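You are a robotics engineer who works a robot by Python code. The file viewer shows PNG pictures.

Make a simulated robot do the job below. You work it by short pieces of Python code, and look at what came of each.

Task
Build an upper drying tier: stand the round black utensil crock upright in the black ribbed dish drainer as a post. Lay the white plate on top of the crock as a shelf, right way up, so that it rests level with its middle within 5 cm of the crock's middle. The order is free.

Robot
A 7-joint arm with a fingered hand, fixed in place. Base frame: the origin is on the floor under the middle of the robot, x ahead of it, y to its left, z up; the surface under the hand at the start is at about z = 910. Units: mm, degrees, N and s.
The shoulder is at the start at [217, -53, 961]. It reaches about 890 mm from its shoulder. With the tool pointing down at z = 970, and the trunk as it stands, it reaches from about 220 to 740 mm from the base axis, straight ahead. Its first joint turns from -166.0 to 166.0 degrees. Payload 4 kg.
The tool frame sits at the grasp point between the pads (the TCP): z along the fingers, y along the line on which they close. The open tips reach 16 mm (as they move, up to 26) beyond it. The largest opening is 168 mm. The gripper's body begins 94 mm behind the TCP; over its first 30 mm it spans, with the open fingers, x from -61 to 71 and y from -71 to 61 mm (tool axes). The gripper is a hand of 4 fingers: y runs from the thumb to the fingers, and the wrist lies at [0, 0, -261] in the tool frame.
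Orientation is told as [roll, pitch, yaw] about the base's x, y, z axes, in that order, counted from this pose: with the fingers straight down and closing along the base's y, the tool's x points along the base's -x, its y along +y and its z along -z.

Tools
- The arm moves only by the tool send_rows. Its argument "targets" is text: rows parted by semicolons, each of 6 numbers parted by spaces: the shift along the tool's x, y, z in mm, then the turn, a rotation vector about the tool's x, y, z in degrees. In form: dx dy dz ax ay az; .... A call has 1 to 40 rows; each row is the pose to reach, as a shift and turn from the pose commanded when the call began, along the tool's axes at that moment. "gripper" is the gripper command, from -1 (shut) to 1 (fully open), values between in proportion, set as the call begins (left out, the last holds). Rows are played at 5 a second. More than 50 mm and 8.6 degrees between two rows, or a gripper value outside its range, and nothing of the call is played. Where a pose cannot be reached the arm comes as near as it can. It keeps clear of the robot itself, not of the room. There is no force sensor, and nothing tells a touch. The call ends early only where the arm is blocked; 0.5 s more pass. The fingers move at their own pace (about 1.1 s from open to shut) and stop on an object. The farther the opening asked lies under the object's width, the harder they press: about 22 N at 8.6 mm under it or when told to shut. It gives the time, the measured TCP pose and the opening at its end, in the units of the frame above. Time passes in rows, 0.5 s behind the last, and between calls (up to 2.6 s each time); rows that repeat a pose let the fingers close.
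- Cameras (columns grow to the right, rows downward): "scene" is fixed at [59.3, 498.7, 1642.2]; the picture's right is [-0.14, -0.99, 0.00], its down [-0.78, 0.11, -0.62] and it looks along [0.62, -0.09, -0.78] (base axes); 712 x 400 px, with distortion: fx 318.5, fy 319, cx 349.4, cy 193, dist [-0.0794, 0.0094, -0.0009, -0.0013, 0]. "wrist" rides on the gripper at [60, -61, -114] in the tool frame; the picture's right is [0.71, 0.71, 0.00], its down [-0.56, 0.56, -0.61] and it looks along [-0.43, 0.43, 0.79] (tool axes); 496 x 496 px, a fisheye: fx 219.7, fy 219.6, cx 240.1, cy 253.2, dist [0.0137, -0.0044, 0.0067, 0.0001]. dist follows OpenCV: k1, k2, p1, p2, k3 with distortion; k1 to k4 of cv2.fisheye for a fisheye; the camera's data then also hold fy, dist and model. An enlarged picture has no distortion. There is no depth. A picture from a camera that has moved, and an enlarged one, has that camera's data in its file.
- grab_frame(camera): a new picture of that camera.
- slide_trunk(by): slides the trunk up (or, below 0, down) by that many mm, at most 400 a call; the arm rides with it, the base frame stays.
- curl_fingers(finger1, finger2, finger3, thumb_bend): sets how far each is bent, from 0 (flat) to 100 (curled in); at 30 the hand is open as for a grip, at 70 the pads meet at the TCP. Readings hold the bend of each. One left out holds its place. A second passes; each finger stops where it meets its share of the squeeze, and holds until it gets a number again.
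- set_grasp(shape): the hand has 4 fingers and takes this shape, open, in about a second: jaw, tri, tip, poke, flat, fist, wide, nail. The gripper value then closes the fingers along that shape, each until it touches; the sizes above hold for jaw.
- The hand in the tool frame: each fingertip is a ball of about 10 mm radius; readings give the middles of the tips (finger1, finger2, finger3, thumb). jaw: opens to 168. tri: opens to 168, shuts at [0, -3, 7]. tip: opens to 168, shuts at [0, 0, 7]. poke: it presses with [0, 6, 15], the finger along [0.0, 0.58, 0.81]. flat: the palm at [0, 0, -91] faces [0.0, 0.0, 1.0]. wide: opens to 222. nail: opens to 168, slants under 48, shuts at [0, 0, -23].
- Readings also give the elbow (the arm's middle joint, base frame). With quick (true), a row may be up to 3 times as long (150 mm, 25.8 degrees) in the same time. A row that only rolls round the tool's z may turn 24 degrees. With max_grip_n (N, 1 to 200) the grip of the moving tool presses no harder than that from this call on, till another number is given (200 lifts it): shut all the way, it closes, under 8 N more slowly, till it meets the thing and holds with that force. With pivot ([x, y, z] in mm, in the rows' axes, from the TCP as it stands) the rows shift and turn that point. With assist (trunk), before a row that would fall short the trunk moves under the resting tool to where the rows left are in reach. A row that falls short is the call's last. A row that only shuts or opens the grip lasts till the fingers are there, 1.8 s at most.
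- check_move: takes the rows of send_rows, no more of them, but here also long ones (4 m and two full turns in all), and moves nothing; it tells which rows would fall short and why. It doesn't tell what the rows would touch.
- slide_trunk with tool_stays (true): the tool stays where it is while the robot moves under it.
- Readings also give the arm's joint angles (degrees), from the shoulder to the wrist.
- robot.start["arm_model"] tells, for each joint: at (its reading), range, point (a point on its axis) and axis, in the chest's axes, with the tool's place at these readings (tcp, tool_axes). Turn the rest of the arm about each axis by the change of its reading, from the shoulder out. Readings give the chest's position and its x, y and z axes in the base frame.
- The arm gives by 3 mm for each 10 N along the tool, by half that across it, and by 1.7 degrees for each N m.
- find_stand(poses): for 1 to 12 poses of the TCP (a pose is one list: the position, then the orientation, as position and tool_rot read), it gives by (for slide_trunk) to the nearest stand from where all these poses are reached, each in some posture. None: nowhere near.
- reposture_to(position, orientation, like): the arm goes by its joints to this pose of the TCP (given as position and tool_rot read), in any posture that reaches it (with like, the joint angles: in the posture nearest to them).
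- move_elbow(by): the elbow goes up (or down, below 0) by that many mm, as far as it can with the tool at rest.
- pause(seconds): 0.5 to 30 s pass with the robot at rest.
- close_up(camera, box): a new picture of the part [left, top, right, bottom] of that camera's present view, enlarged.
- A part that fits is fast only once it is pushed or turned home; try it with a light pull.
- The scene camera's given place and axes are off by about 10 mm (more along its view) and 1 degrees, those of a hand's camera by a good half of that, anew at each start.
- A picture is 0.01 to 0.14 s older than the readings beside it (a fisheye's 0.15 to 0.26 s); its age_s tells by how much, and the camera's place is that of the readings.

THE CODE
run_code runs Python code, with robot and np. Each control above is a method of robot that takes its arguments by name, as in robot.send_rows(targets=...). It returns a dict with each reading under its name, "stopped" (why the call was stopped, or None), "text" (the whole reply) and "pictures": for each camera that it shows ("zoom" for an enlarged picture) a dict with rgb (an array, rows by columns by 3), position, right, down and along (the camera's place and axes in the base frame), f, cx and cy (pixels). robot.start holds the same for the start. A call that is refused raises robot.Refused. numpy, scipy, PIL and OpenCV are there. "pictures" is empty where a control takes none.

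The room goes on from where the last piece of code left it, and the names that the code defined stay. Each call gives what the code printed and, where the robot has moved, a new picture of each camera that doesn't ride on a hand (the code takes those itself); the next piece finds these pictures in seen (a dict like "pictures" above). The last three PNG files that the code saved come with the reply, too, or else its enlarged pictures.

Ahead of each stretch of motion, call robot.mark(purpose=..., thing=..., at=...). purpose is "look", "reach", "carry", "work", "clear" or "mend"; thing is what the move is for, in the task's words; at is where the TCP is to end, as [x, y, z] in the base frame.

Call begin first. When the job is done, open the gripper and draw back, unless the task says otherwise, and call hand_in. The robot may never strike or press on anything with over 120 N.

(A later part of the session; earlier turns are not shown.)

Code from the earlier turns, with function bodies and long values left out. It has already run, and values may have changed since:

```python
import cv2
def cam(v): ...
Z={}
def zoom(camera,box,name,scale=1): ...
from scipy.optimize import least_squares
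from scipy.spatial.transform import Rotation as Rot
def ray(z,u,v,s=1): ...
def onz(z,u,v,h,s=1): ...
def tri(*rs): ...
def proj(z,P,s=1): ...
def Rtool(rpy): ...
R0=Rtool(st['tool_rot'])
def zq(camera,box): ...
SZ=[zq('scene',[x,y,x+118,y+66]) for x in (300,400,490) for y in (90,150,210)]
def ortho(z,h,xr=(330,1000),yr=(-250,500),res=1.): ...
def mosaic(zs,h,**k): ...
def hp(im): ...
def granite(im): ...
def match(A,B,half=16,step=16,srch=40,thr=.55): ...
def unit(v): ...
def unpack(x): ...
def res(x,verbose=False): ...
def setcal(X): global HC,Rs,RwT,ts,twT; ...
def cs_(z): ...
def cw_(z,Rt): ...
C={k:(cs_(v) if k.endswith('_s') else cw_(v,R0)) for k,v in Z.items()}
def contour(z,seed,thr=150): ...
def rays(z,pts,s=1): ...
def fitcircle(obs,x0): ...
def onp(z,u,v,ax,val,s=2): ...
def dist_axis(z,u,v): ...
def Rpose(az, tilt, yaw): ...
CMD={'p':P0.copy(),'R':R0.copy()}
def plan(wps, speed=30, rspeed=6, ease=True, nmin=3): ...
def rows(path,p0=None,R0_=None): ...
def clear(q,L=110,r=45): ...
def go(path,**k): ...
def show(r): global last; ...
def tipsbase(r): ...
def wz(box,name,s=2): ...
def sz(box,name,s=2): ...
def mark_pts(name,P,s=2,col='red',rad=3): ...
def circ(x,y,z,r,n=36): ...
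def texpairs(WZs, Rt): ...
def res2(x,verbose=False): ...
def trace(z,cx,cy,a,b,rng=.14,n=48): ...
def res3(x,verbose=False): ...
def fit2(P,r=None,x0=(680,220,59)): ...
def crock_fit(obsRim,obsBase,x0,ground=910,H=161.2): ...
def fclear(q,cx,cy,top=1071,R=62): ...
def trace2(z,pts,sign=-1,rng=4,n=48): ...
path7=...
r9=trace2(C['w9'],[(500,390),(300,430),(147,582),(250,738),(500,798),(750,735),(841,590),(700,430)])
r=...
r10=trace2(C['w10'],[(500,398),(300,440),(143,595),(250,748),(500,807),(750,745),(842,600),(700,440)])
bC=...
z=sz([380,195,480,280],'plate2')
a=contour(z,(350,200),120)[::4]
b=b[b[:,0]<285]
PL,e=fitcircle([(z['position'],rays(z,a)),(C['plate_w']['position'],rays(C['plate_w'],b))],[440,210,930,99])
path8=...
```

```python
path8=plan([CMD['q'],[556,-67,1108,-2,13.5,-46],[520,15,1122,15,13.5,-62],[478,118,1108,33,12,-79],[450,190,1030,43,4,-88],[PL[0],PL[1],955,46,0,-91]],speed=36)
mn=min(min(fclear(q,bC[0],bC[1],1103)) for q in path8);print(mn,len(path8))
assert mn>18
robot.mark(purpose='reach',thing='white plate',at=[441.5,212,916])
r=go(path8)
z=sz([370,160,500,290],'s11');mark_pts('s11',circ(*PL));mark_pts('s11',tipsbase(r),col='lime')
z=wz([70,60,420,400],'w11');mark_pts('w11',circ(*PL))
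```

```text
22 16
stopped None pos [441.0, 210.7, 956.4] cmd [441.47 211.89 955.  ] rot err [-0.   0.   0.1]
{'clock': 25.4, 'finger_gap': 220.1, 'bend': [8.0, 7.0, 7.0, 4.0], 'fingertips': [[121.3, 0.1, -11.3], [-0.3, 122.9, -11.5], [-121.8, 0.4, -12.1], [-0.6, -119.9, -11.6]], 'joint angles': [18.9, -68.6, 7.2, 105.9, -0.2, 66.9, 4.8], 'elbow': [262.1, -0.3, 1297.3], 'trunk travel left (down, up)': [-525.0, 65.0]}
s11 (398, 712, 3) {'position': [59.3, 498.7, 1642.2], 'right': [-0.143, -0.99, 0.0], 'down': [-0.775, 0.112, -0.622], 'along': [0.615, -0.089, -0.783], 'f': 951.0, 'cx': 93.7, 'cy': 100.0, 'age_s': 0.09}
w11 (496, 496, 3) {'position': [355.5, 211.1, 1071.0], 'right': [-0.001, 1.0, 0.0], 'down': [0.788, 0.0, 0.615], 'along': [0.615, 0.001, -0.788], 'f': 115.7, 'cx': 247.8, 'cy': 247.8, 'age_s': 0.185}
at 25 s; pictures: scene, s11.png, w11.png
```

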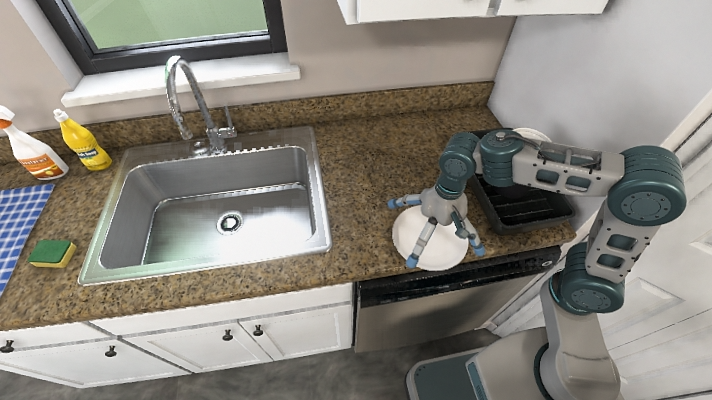

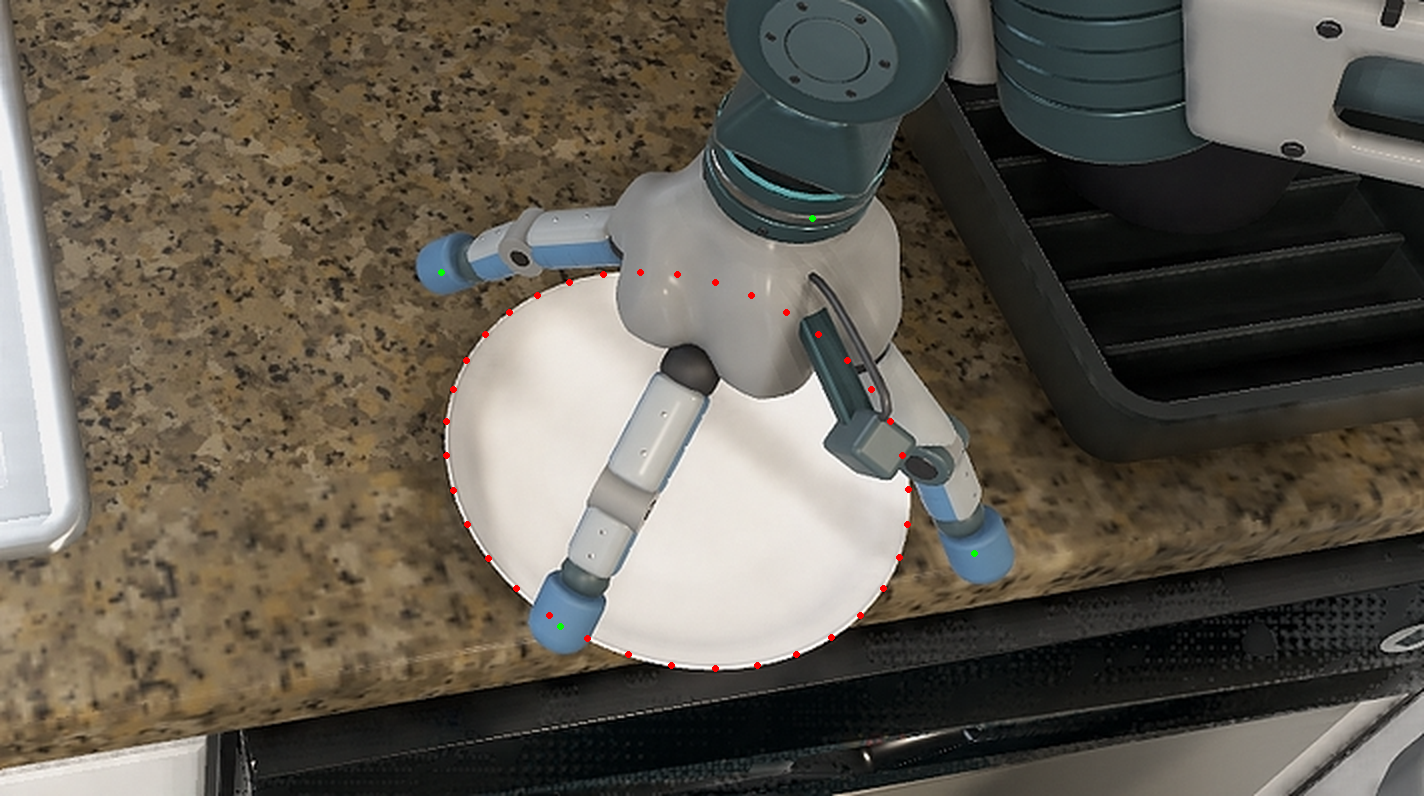

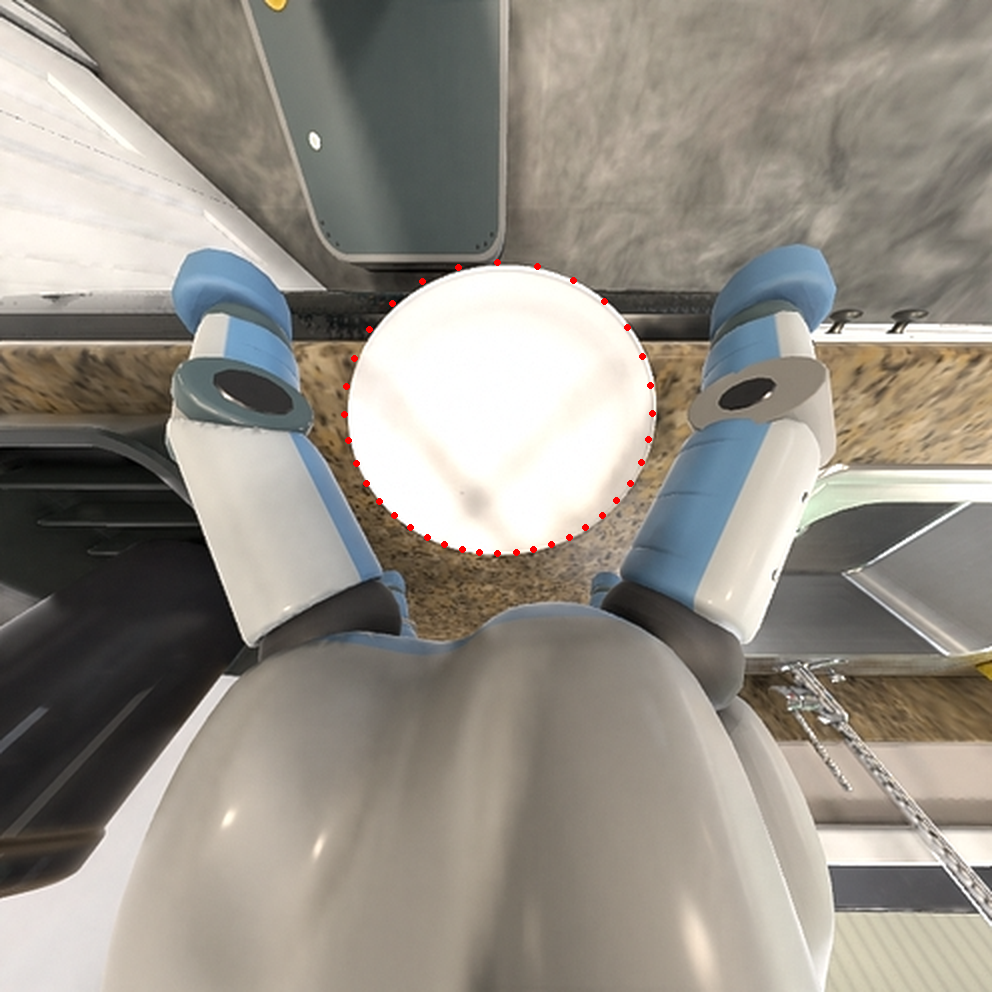

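```python
z=wz([100,20,380,330],'w12')
c=contour(z,(248,250),150)[::5]
print(fitcircle([(z['position'],rays(z,c)),(C['plate2']['position'],rays(C['plate2'],a))],[440,210,930,99]))
print(fit2(np.array([onz(z,u,v,929.3) for u,v in c]),x0=(441,212,99)))
Rt2=Rtool(last['tool_rot'])
WZ2=[zq('wrist',b) for b in [[170,250,310,345],[110,120,200,280],[290,120,380,280]]]
A=mosaic([cw_(zz,Rt2) for zz in WZ2],910);B=mosaic([cs_(zz) for zz in SZ],910)
m=match(A,B,half=12,step=10,srch=12,thr=.8)
for k in m[::max(1,len(m)//14)]: print(1000-k[0],500-k[1],np.round([k[2]-k[0],k[3]-k[1]],1))
```

```text
w12 (496, 496, 3) {'position': [355.5, 211.1, 1071.0], 'right': [-0.001, 1.0, 0.0], 'down': [0.788, 0.0, 0.615], 'along': [0.615, 0.001, -0.788], 'f': 115.7, 'cx': 247.8, 'cy': 247.8, 'age_s': 0.185}
(array([441.52, 212.11, 929.71,  99.22]), np.float64(0.289895061872393))
(array([441.79, 213.61,  98.59]), np.float64(0.3022215359754483))
668.0 228.0 [0.8 1.2]
648.0 288.0 [0.8 1.2]
648.0 218.0 [0.9 1.1]
638.0 238.0 [0.8 1.1]
628.0 268.0 [0.8 1.2]
628.0 198.0 [0.8 1.1]
618.0 248.0 [0.7 1.2]
618.0 178.0 [0.8 1.2]
608.0 238.0 [0.8 1.2]
608.0 168.0 [0.7 1.3]
598.0 228.0 [0.8 1.3]
598.0 158.0 [0.8 1.3]
588.0 238.0 [0.9 1.3]
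588.0 168.0 [0.7 1.3]
578.0 148.0 [0.8 1.4]
at 25 s; pictures: w12.png
```

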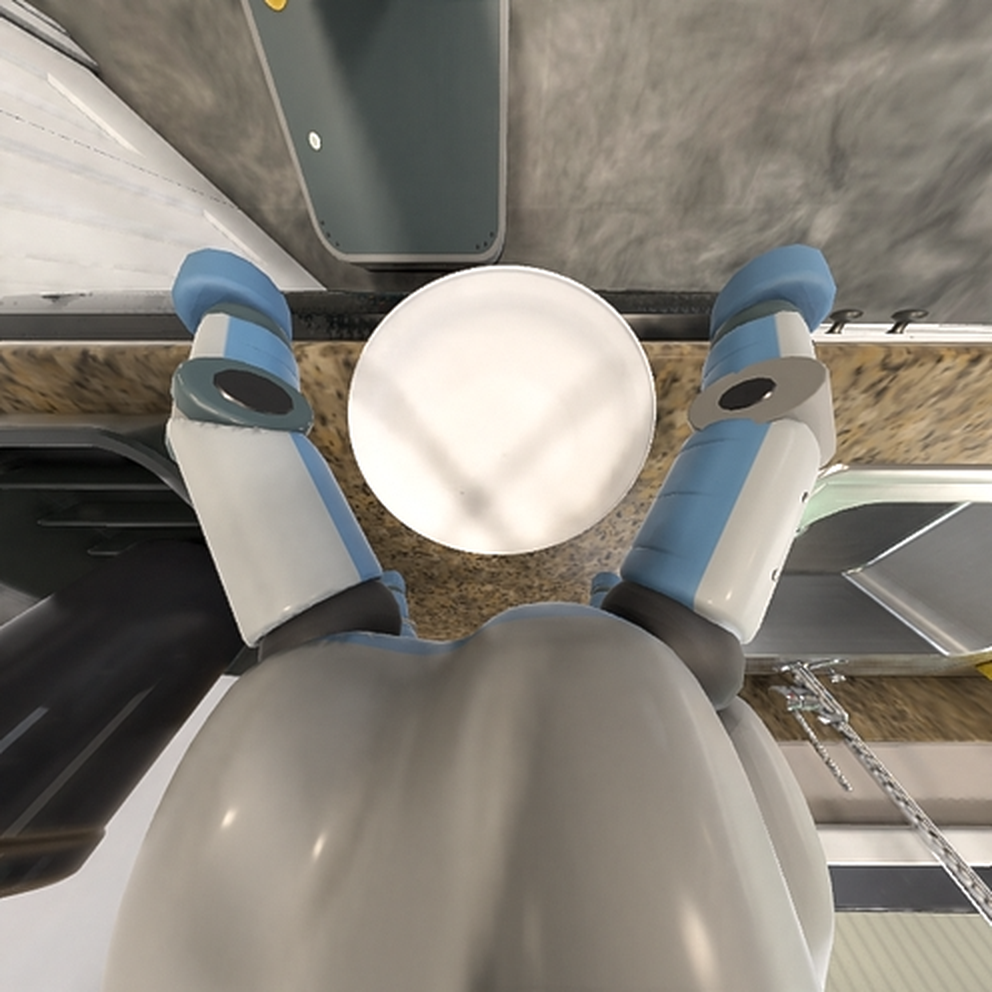

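```python
path9=np.array([[442.1,213.6,948,46,0,-91],[442.2,214,937,46,0,-91],[442.2,214,927,46,0,-91],[442.2,214,919.5,46,0,-91],[442.2,214,915,46,0,-91]])
r=go(path9);print(tipsbase(r))
z=sz([380,185,490,285],'s13');mark_pts('s13',circ(*PL))
z=wz([100,20,380,330],'w13');mark_pts('w13',circ(441.8,213.3,929.5,99))
```

```text
stopped None pos [443.3, 213.3, 916.8] cmd [442.2 214.  915. ] rot err [-0.07 -0.07  0.1 ]
{'clock': 26.7, 'finger_gap': 220.1, 'bend': [8.0, 7.0, 7.0, 4.0], 'fingertips': [[121.3, 0.1, -11.3], [-0.3, 122.9, -11.5], [-121.8, 0.4, -12.1], [-0.6, -119.9, -11.6]], 'joint angles': [19.1, -69.2, 10.8, 109.7, 0.0, 59.5, 4.9], 'elbow': [270.3, 9.2, 1292.4], 'trunk travel left (down, up)': [-525.0, 65.0]}
[[357.44 299.01 927.89]
 [530.25 300.16 928.3 ]
 [529.84 127.62 929.11]
 [359.08 127.96 928.4 ]]
s13 (398, 712, 3) {'position': [59.3, 498.7, 1642.2], 'right': [-0.143, -0.99, 0.0], 'down': [-0.775, 0.112, -0.622], 'along': [0.615, -0.089, -0.783], 'f': 1239.2, 'cx': 15.8, 'cy': 31.2, 'age_s': 0.055}
w13 (496, 496, 3) {'position': [355.5, 212.3, 1030.3], 'right': [-0.002, 1.0, 0.0], 'down': [0.789, 0.001, 0.615], 'along': [0.615, 0.001, -0.789], 'f': 115.7, 'cx': 247.8, 'cy': 247.8, 'age_s': 0.183}
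at 27 s; pictures: scene, s13.png, w13.png
```

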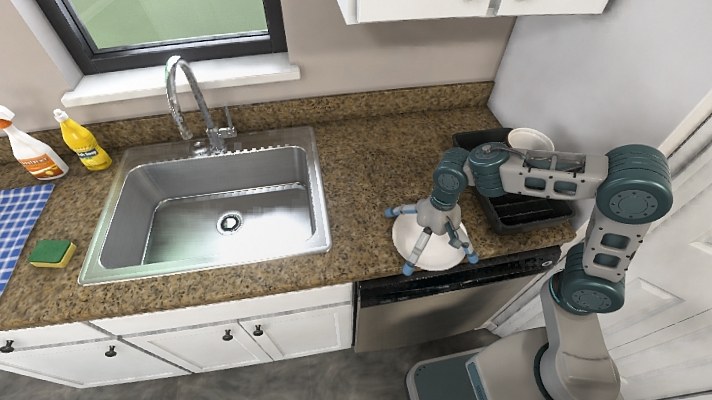

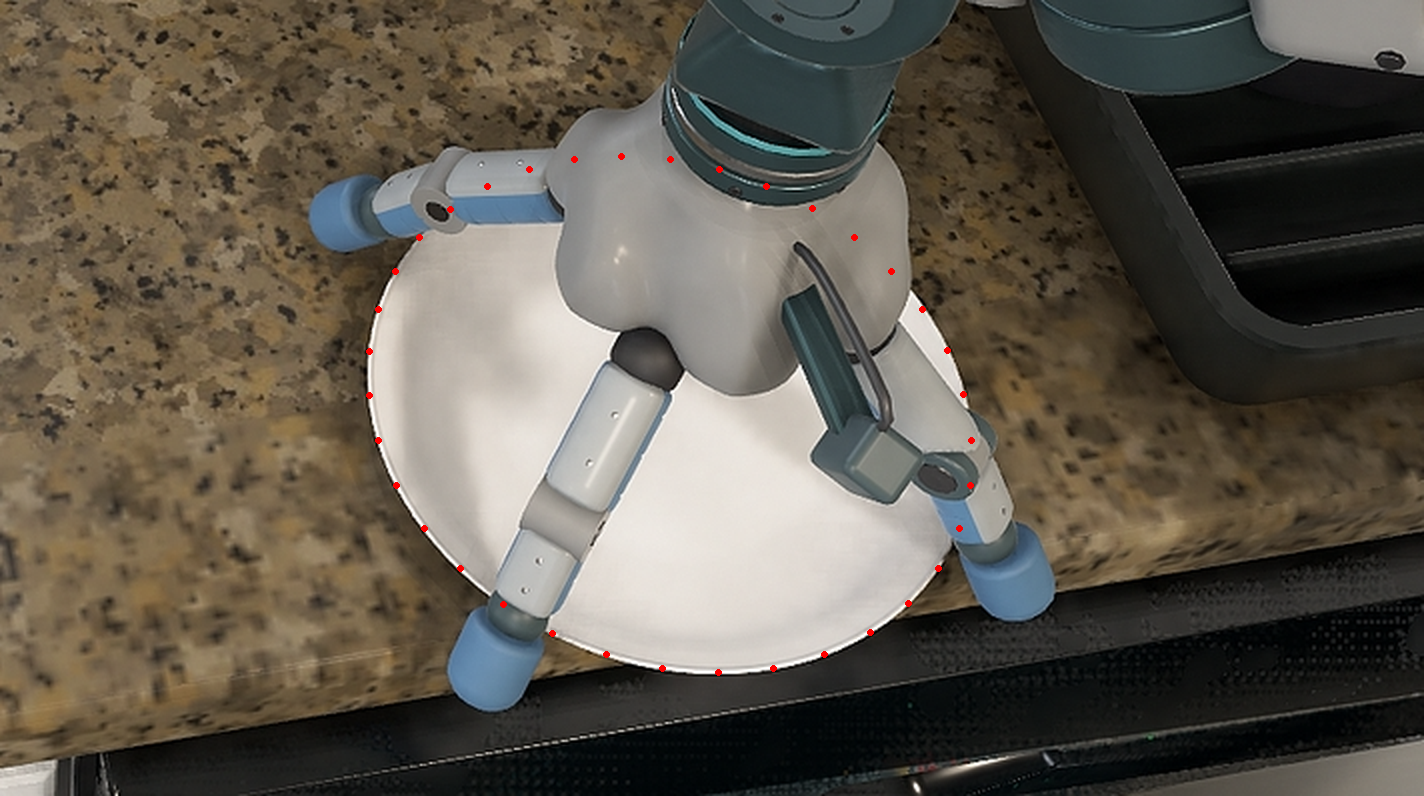

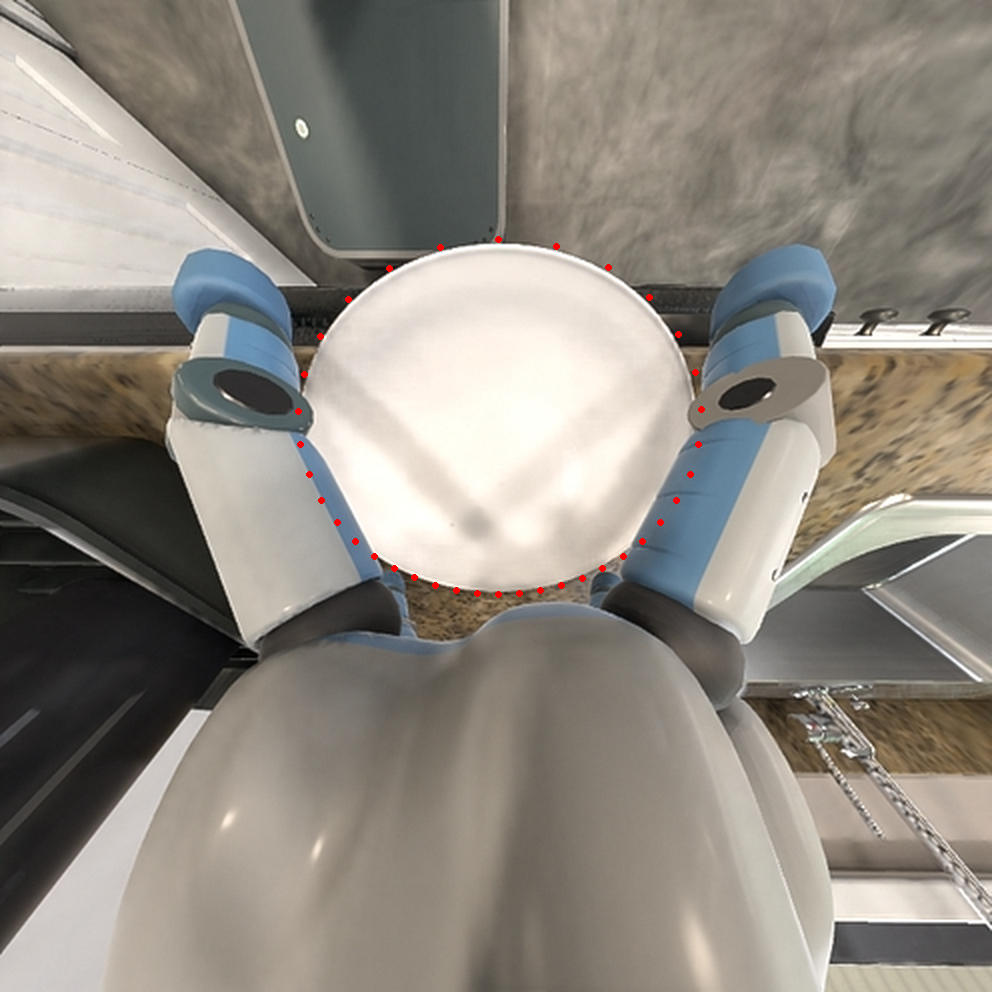

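```python
q=[441.8,214,913.5,46,0,-91]
r=go(np.array([q]*5),gripper=-1);print(tipsbase(r))
z=sz([380,185,490,285],'s14');mark_pts('s14',circ(*PL))
z=wz([100,20,380,330],'w14');mark_pts('w14',circ(441.8,213.3,929.5,99))
```

```text
stopped None pos [440.8, 214.1, 918.4] cmd [441.8 214.  913.5] rot err [ 0.   -0.14  0.1 ]
{'clock': 28.2, 'finger_gap': 203.0, 'bend': [19.0, 19.0, 17.0, 32.0], 'fingertips': [[109.3, 0.4, -4.3], [-0.1, 108.2, -2.6], [-110.7, -0.1, -3.3], [0.4, -109.8, -4.3]], 'joint angles': [19.1, -69.2, 10.6, 109.7, 0.0, 59.6, 5.0], 'elbow': [270.2, 8.2, 1293.6], 'trunk travel left (down, up)': [-525.0, 65.0]}
[[363.65 291.53 922.51]
 [517.24 290.67 921.19]
 [519.13 135.89 921.89]
 [363.   136.61 922.51]]
s14 (398, 712, 3) {'position': [59.3, 498.7, 1642.2], 'right': [-0.143, -0.99, 0.0], 'down': [-0.775, 0.112, -0.622], 'along': [0.615, -0.089, -0.783], 'f': 1239.2, 'cx': 15.8, 'cy': 31.2, 'age_s': 0.087}
w14 (496, 496, 3) {'position': [355.0, 213.9, 1032.5], 'right': [-0.003, 1.0, 0.001], 'down': [0.788, 0.002, 0.615], 'along': [0.615, 0.003, -0.788], 'f': 115.7, 'cx': 247.8, 'cy': 247.8, 'age_s': 0.181}
at 28 s; pictures: scene, s14.png, w14.png
```

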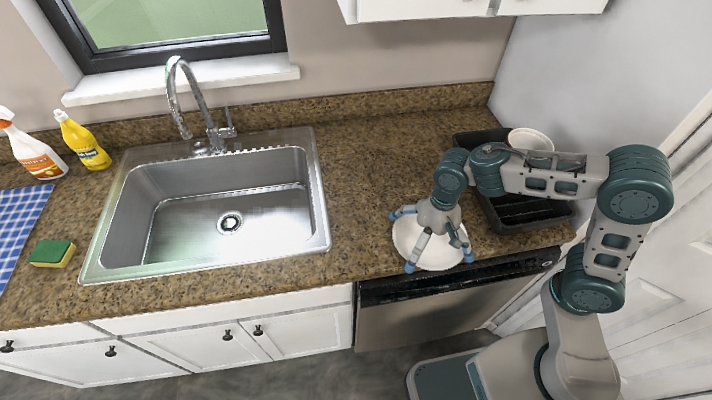

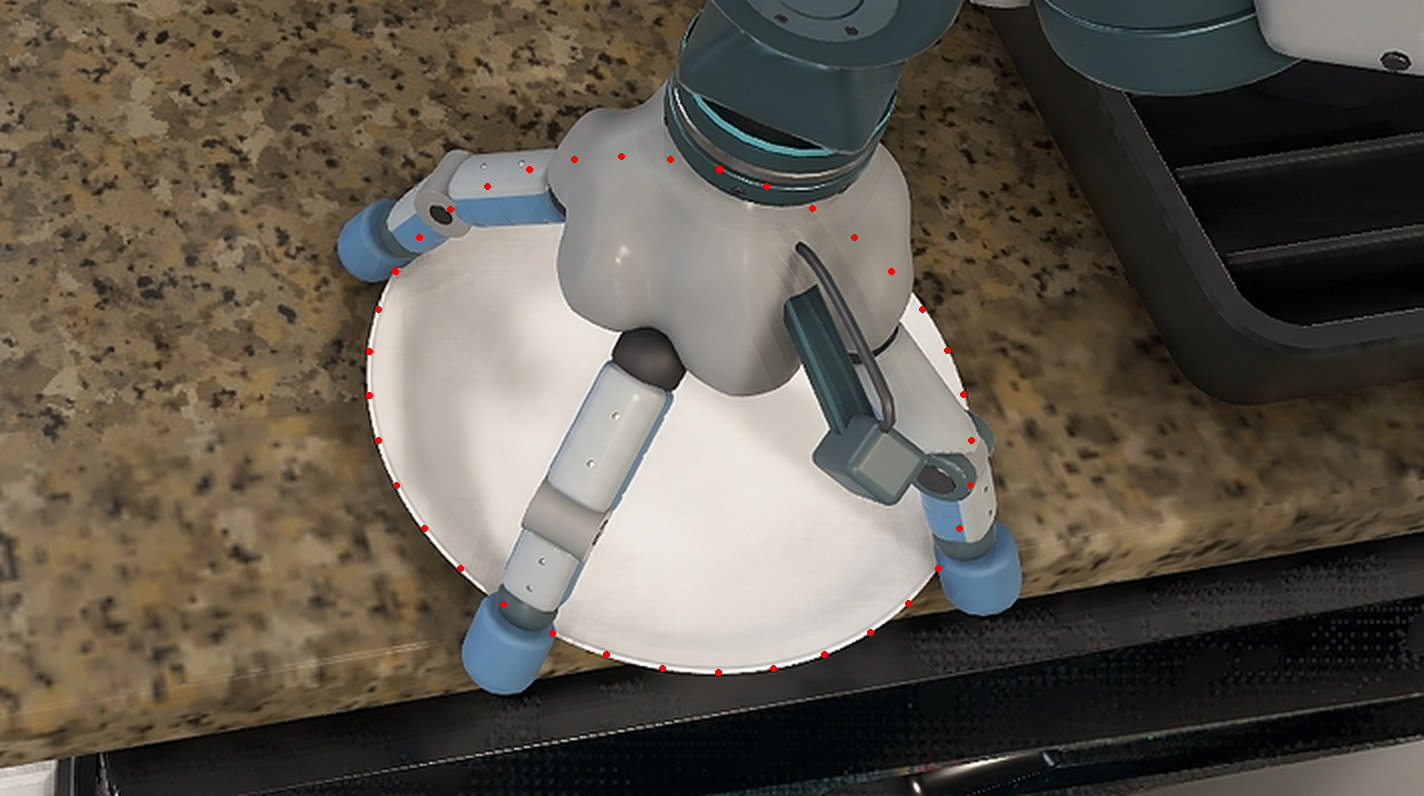

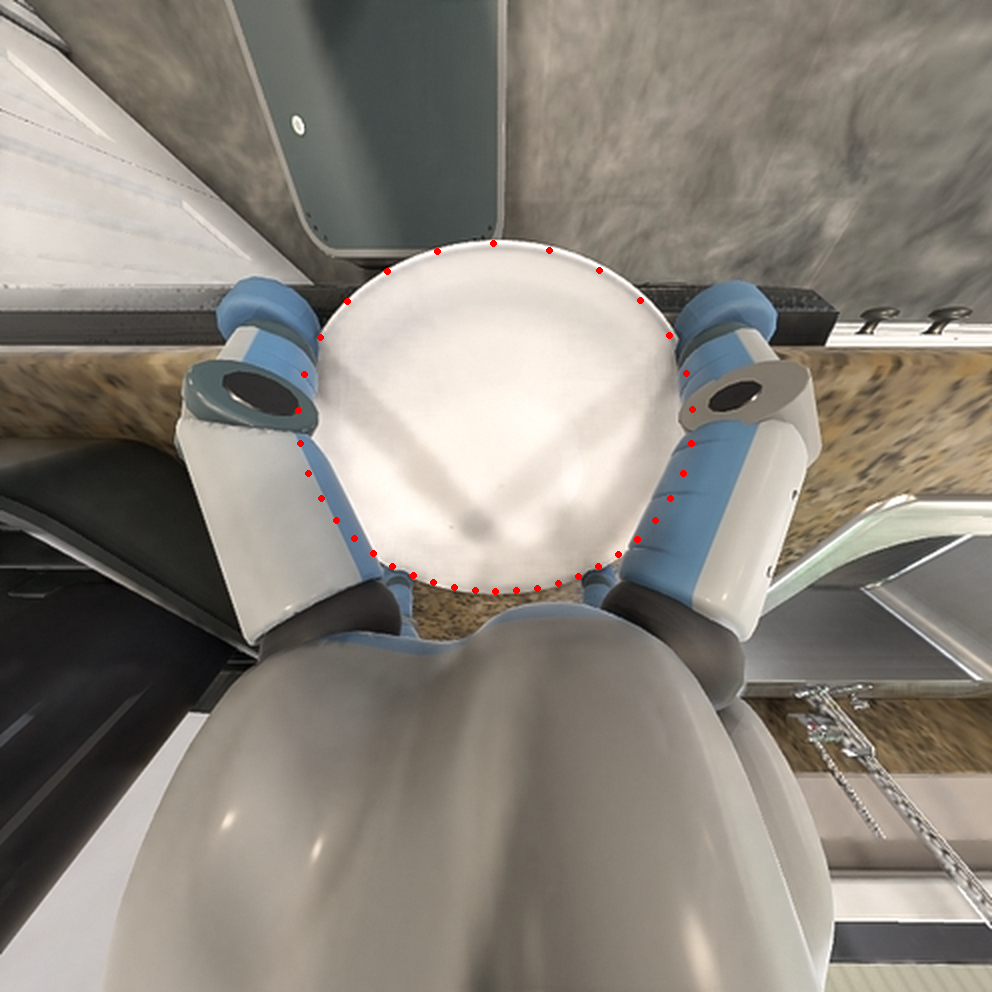

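```python
robot.mark(purpose='carry',thing='white plate',at=[564,-71,1110])
path10=np.array([[441.8,214,z,46,0,-91] for z in(917,921,926,932,938,942)])
r=go(path10);print(tipsbase(r))
z=sz([380,175,490,285],'s15')
z=wz([100,20,380,330],'w15')
c=contour(z,(248,220),150);c=c[(c[:,1]<160)|((c[:,1]>285)&(abs(c[:,0]-248)<40))]
c14=contour(C['w14'],(248,220),150);c14=c14[(c14[:,1]<160)|((c14[:,1]>285)&(abs(c14[:,0]-248)<40))]
print(c.min(0),c.max(0),c14.min(0),c14.max(0))
```

```text
stopped None pos [439.8, 215.3, 946.6] cmd [441.8 214.  942. ] rot err [ 0.78 -0.21  0.2 ]
{'clock': 30.0, 'finger_gap': 114.5, 'bend': [45.0, 45.0, 53.0, 39.0], 'fingertips': [[61.5, 0.3, 9.9], [-1.0, 61.4, 10.3], [-44.4, -0.1, 9.7], [-0.1, -58.6, 9.8]], 'joint angles': [18.5, -68.2, 7.8, 107.3, -0.8, 64.2, 5.3], 'elbow': [261.5, 4.2, 1298.5], 'trunk travel left (down, up)': [-525.0, 65.0]}
[[396.41 258.98 937.13]
 [483.81 258.3  937.04]
 [471.27 184.08 936.59]
 [398.61 173.79 936.08]]
s15 (398, 712, 3) {'position': [59.3, 498.7, 1642.2], 'right': [-0.143, -0.99, 0.0], 'down': [-0.775, 0.112, -0.622], 'along': [0.615, -0.089, -0.783], 'f': 1126.8, 'cx': 46.6, 'cy': 64.4, 'age_s': 0.081}
w15 (496, 496, 3) {'position': [355.7, 212.6, 1061.0], 'right': [-0.001, 1.0, 0.012], 'down': [0.788, -0.007, 0.616], 'along': [0.616, 0.011, -0.788], 'f': 115.7, 'cx': 247.8, 'cy': 247.8, 'age_s': 0.2}
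[ 0. 10.] [266. 159.] [165. 120.] [332. 296.]
at 33 s; pictures: scene, s15.png, w15.png
```

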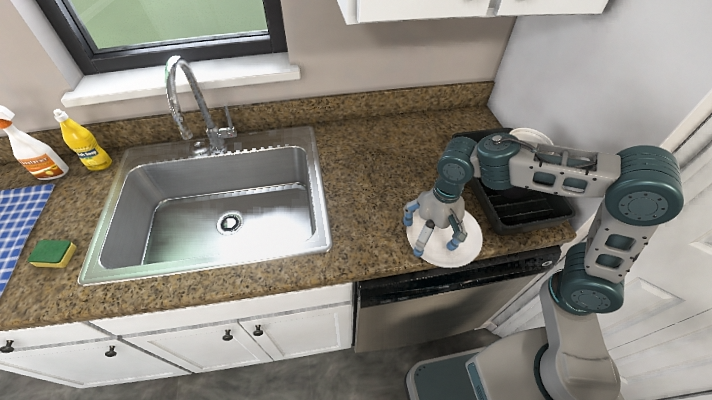

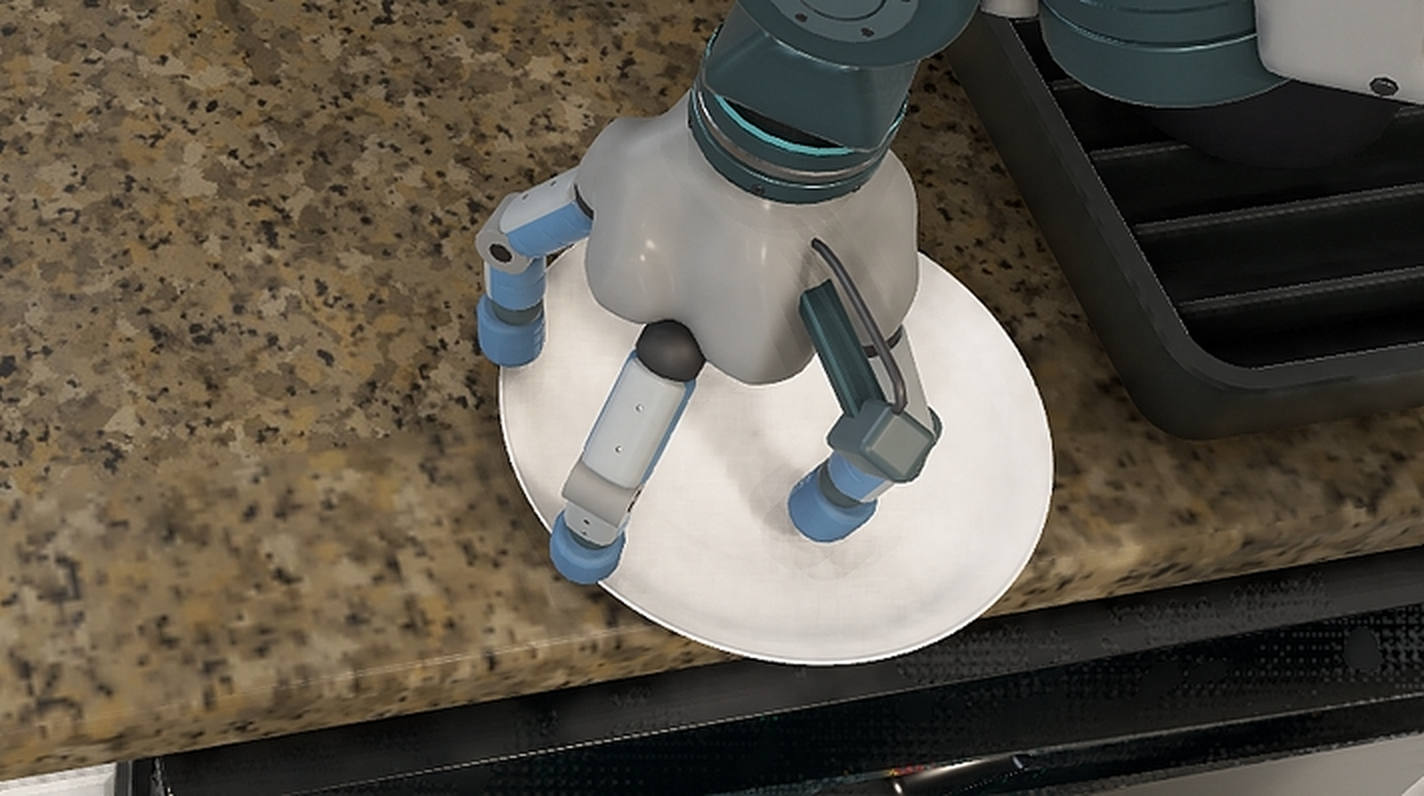

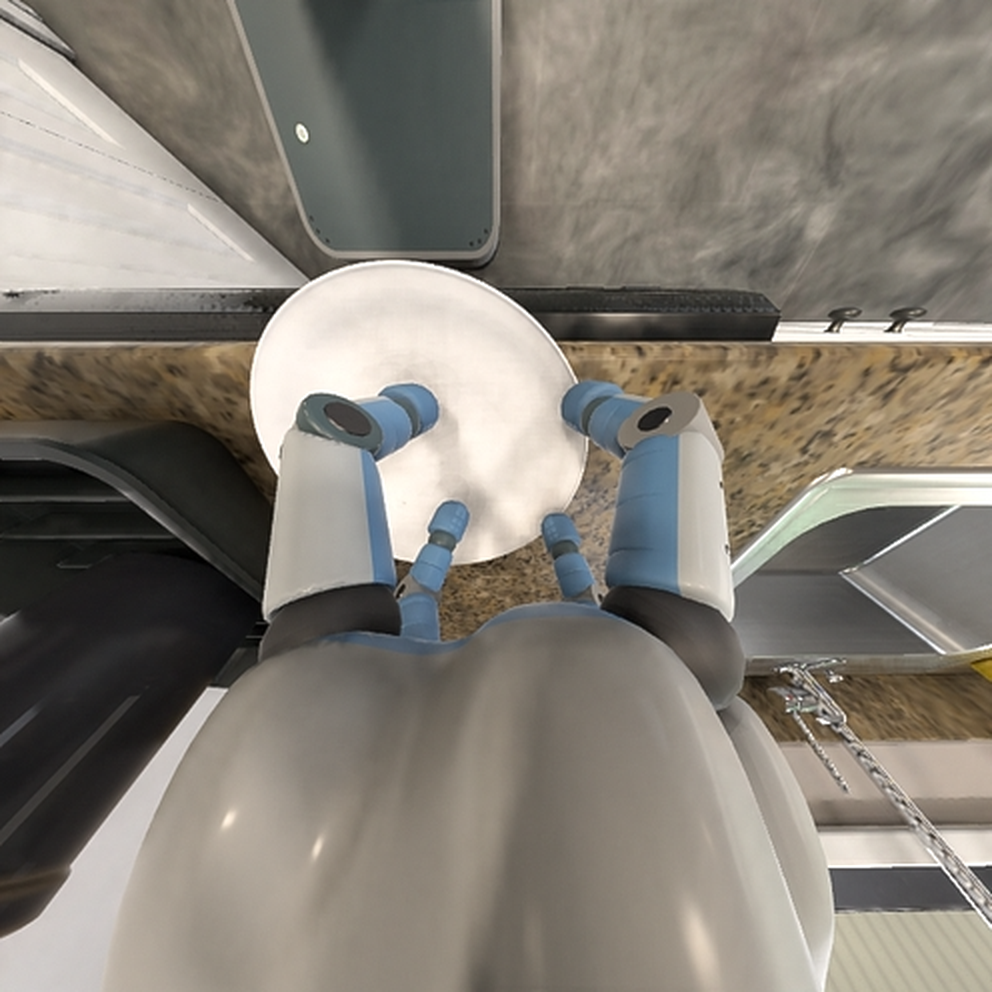

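```python
g=robot.grab_frame(camera='wrist');print(g['text'])
z=sz([395,185,495,285],'s16')
a=contour(z,(470,260),150);a=cv2.convexHull(a.astype(np.int32))[:,0,:].astype(float)
print(fit2(np.array([onz(z,u,v,929.5) for u,v in a]),x0=(440,172,99)))
z=sz([340,220,580,400],'s17')
z=wz([60,0,420,260],'w17')
```

```text
taken
s16 (398, 712, 3) {'position': [59.3, 498.7, 1642.2], 'right': [-0.143, -0.99, 0.0], 'down': [-0.775, 0.112, -0.622], 'along': [0.615, -0.089, -0.783], 'f': 1236.8, 'cx': -23.1, 'cy': 31.1, 'age_s': 0.089}
(array([444.33, 172.59, 101.23]), np.float64(0.48087214261160227))
s17 (398, 712, 3) {'position': [59.3, 498.7, 1642.2], 'right': [-0.143, -0.99, 0.0], 'down': [-0.775, 0.112, -0.622], 'along': [0.615, -0.089, -0.783], 'f': 639.2, 'cx': 113.3, 'cy': -54.2, 'age_s': 0.05}
w17 (496, 496, 3) {'position': [355.7, 212.6, 1061.1], 'right': [-0.001, 1.0, 0.012], 'down': [0.788, -0.007, 0.616], 'along': [0.616, 0.011, -0.788], 'f': 115.7, 'cx': 247.8, 'cy': 247.8, 'age_s': 0.183}
at 38 s; pictures: s16.png, s17.png, w17.png
```

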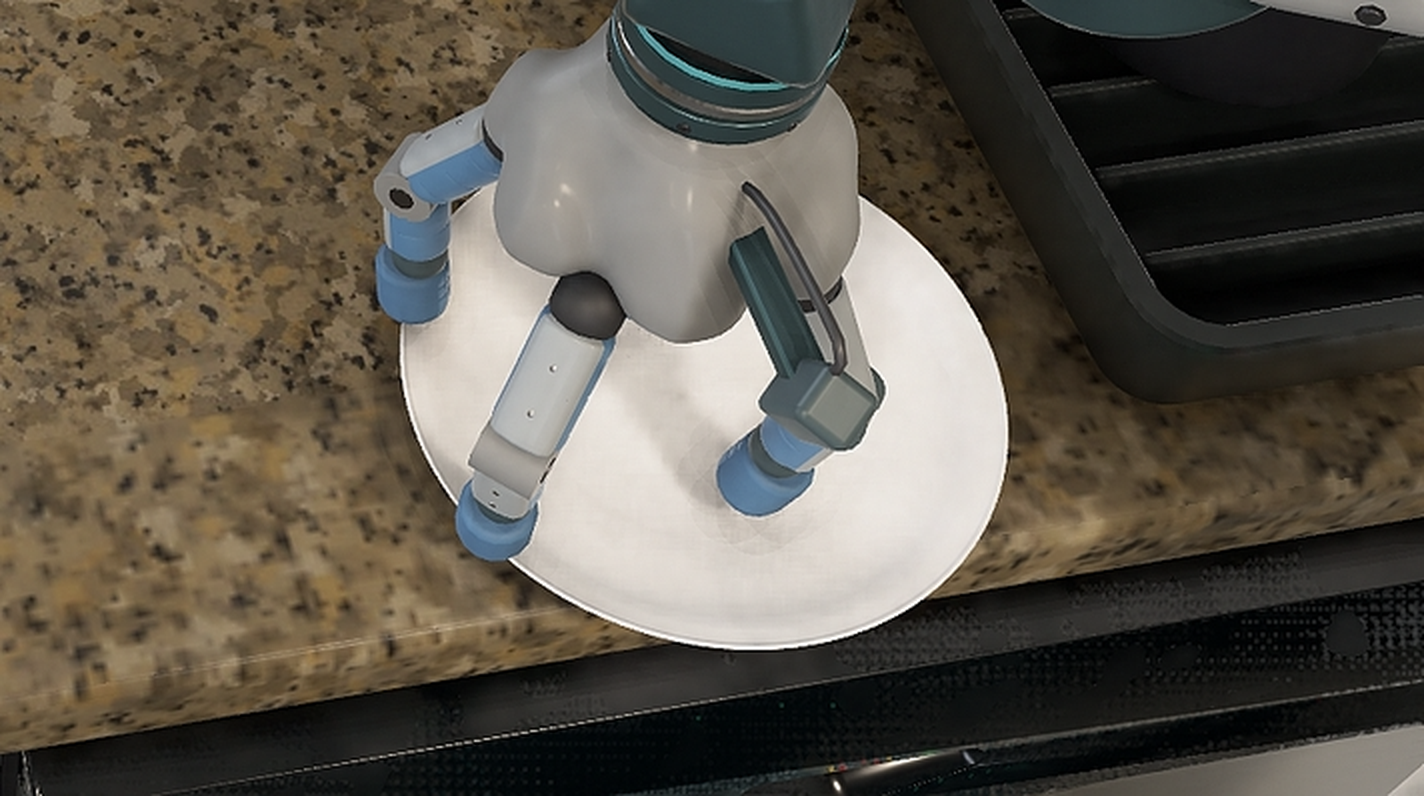

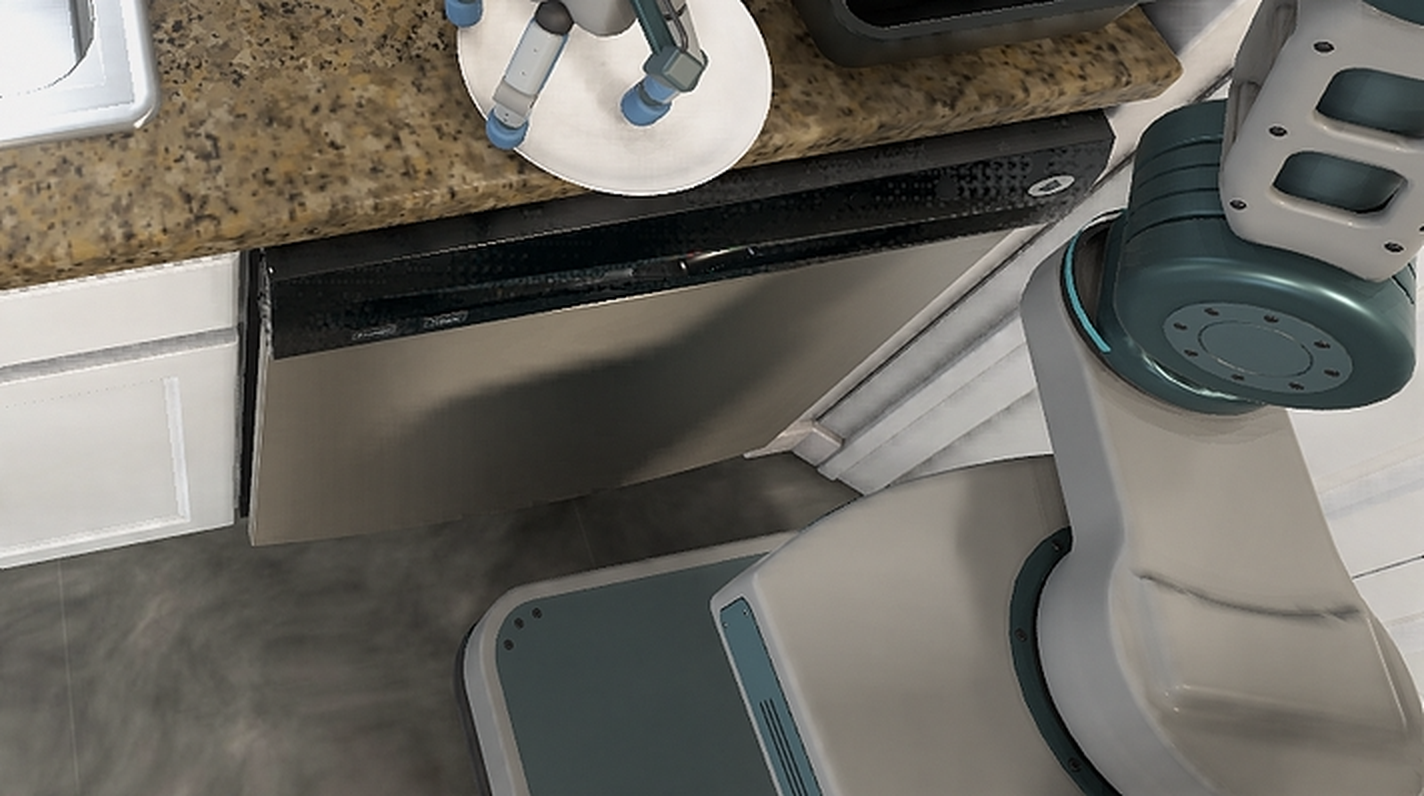

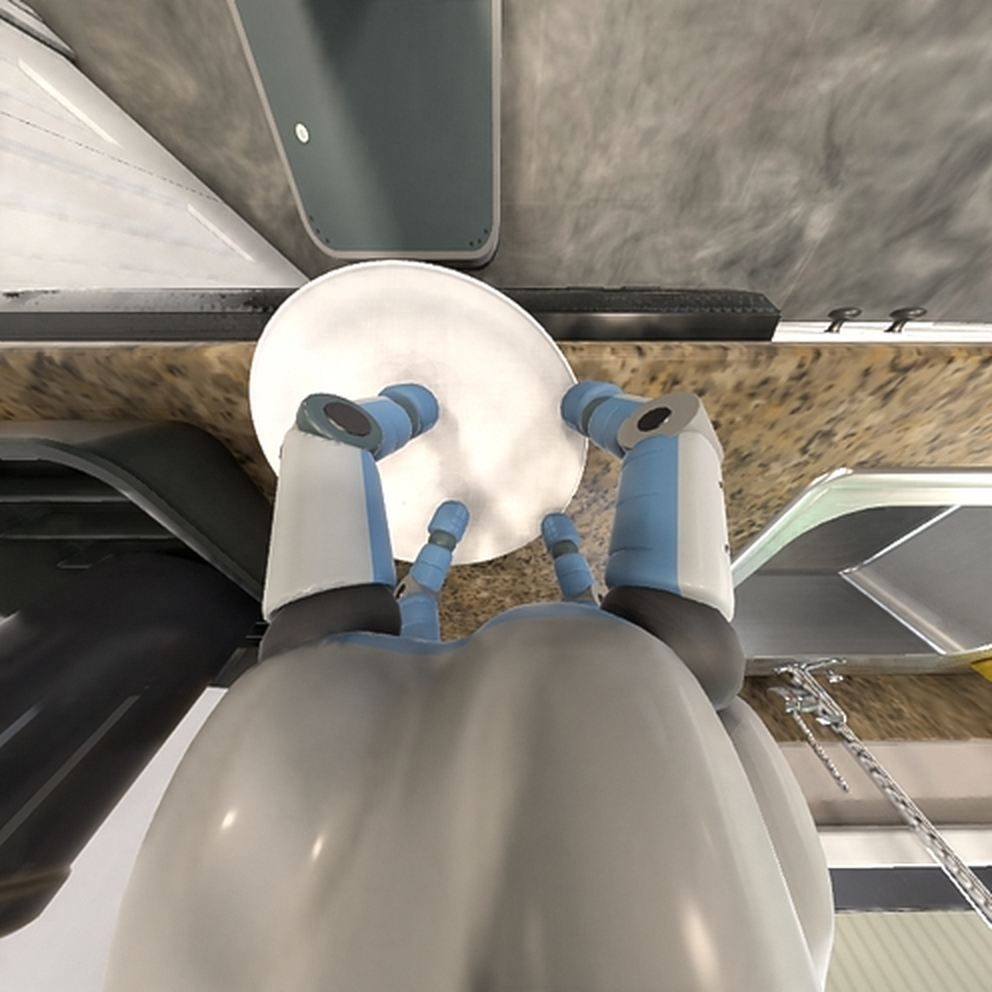

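```python
print('dw top corner',tri(ray(C['s17'],268,278,2),ray(C['w17'],781,312,2)))
print('dw panel low corner',tri(ray(C['s17'],274,358,2),ray(C['w17'],770,294,2)))
for h in(910,900,880,872): print(h,'edge w',onz(C['w17'],700,343,h,2),'s',onz(C['s17'],450,216,h,2), 'dw edge',onz(C['w17'],600,313,h,2),onz(C['s17'],500,241,h,2))
AM=robot.start['arm_model'];q0=np.array(AM['at']);PT=np.array(AM['point']);AX=unit(np.array(AM['axis']));RG=np.array(AM['range'])
TC=np.array(AM['tcp']);TA=np.array(AM['tool_axes']).T
def fk(q,tr=0):
    R=np.eye(3);t=np.zeros(3);pts=[];axs=[]
    for i in range(7):
        pts.append(R@PT[i]+t);axs.append(R@AX[i])
        Ri=Rot.from_rotvec(AX[i]*np.radians(q[i]-q0[i])).as_matrix()
        t=R@(PT[i]-Ri@PT[i])+t;R=R@Ri
    off=np.array([0.3,0,1040.2+tr])
    return R@TC+t+off,R@TA,np.array(pts)+off,np.array(axs)
print(fk(last['joint angles'])[0],last['position'])
def ik(p,R,qi,tr,J1=None):
    def f(x):
        q=x if J1 is None else np.r_[J1,x]
        a,b,_,_=fk(q,tr)
        return np.r_[a-p,Rot.from_matrix(b@R.T).as_rotvec(degrees=True)*3,(q-qi)*.003]
    lo,hi=RG[:,0],RG[:,1];k=0 if J1 is None else 1
    s=least_squares(f,np.clip(qi,lo+.1,hi-.1)[k:],bounds=(lo[k:],hi[k:]))
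    return (s.x if J1 is None else np.r_[J1,s.x]),np.linalg.norm(s.fun[:6])
np.set_printoptions(precision=0)
cx,cy=418,175
for az in(0,15,30):
  p=np.array([cx-75*np.cos(np.radians(az)),cy-75*np.sin(np.radians(az)),920]);R=Rpose(az,90,-45)
  for tr in(0,-150,-300,-380,-450):
    for J1 in(-160,-130,-100,-70,-40,-10,20):
        best=None
        for qi in([J1,-J1-az,-50,140,0,0,-45],[J1,-J1-30,-10,140,20,-60,-45],[J1,-J1-50,-75,120,-40,40,0]):
            q,e=ik(p,R,np.array(qi,float),tr,J1)
            m=np.minimum(q-RG[:,0],RG[:,1]-q).min()
            if e<1 and(best is None or m>best[1]): best=(q,m)
        if best and best[1]>4:
            _,_,pts,_=fk(best[0],tr);print(az,tr,best[0],'margin',round(best[1]),'elbow',pts[3],'J3',pts[2],'J5',pts[4])
```

```text
dw top corner (array([361.12, 413.97, 855.68]), [1.2, 1.2])
dw panel low corner (array([336.79, 421.51, 821.71]), [13.5, 13.5])
910 edge w [373.22 325.71 910.  ] s [360.   303.01 910.  ] dw edge [360.06 267.45 910.  ] [339.22 277.88 910.  ]
900 edge w [374.07 333.18 900.  ] s [364.17 300.35 900.  ] dw edge [360.04 271.05 900.  ] [343.11 274.88 900.  ]
880 edge w [375.76 348.11 880.  ] s [372.51 295.04 880.  ] dw edge [359.98 278.23 880.  ] [350.88 268.88 880.  ]
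872 edge w [376.44 354.08 872.  ] s [375.85 292.92 872.  ] dw edge [359.95 281.11 872.  ] [353.99 266.48 872.  ]
[441.46 215.02 945.51] [439.8, 215.3, 946.6]
0 -380 [-130.   88.  -40.  130.   42.   -0.  -45.] margin 17 elbow [-151.   34.  885.] J3 [-46. 127. 660.] J5 [  7. 175. 920.]
0 -380 [-100.  123.  -63.  138.  -24.   14.  -39.] margin 9 elbow [-169.  250.  810.] J3 [ 32. 164. 660.] J5 [ 10. 173. 902.]
0 -450 [-130.   88.  -36.  112.   43.   10.  -54.] margin 34 elbow [-138.   44.  824.] J3 [-46. 127. 590.] J5 [  8. 177. 907.]
0 -450 [-100.  120.  -55.  120.  -22.   23.  -36.] margin 15 elbow [-152.  232.  768.] J3 [ 32. 164. 590.] J5 [ 13. 170. 891.]
0 -450 [-70.  78. -71. 121. -11.  39. -38.] margin 13 elbow [-116.  190.  712.] J3 [117. 156. 590.] J5 [ 24. 170. 873.]
0 -450 [-40.  57. -80. 115. -28.  51. -23.] margin 4 elbow [-53. 180. 672.] J3 [188. 107. 590.] J5 [ 35. 153. 866.]
15 -380 [-100.   17.  -75.  132.   71.   12.  -76.] margin 9 elbow [  1. -79. 761.] J3 [ 32. 164. 660.] J5 [ 21.  77. 907.]
15 -450 [-100.   18.  -64.  112.   73.   15.  -84.] margin 11 elbow [  3. -54. 739.] J3 [ 32. 164. 590.] J5 [ 21.  81. 905.]
15 -450 [-70.  31. -72. 119.  31.  39. -65.] margin 12 elbow [-69.   7. 706.] J3 [117. 156. 590.] J5 [ 33.  89. 876.]
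15 -450 [-40.  27. -79. 118.  -3.  50. -43.] margin 5 elbow [-56.  49. 676.] J3 [188. 107. 590.] J5 [ 48.  74. 862.]
15 -450 [-10.  16. -80. 112. -36.  52. -15.] margin 4 elbow [-27.  57. 671.] J3 [224.  29. 590.] J5 [ 56.  48. 869.]
15 -450 [ 20.   9. -77. 102. -66.  41.  11.] margin 7 elbow [ -0.  61. 685.] J3 [216. -57. 590.] J5 [ 50.  34. 892.]
30 -450 [-100.    2.  -73.  100.   79.   20. -106.] margin 5 elbow [ 64. -74. 703.] J3 [ 32. 164. 590.] J5 [ 55.  -9. 908.]
30 -450 [-70.   1. -76. 109.  56.  40. -89.] margin 8 elbow [ 30. -74. 689.] J3 [117. 156. 590.] J5 [ 61.   8. 885.]
30 -450 [-40.  -4. -79. 116.  23.  51. -63.] margin 5 elbow [  7. -69. 674.] J3 [188. 107. 590.] J5 [ 77.  -1. 865.]
30 -450 [-10. -12. -79. 118. -12.  50. -35.] margin 5 elbow [ -8. -65. 677.] J3 [224.  29. 590.] J5 [ 90. -25. 863.]
30 -450 [ 20. -14. -73. 115. -47.  38. -12.] margin 11 elbow [-24. -33. 699.] J3 [216. -57. 590.] J5 [ 88. -44. 882.]
at 38 s; pictures: none, as the robot has not moved
```

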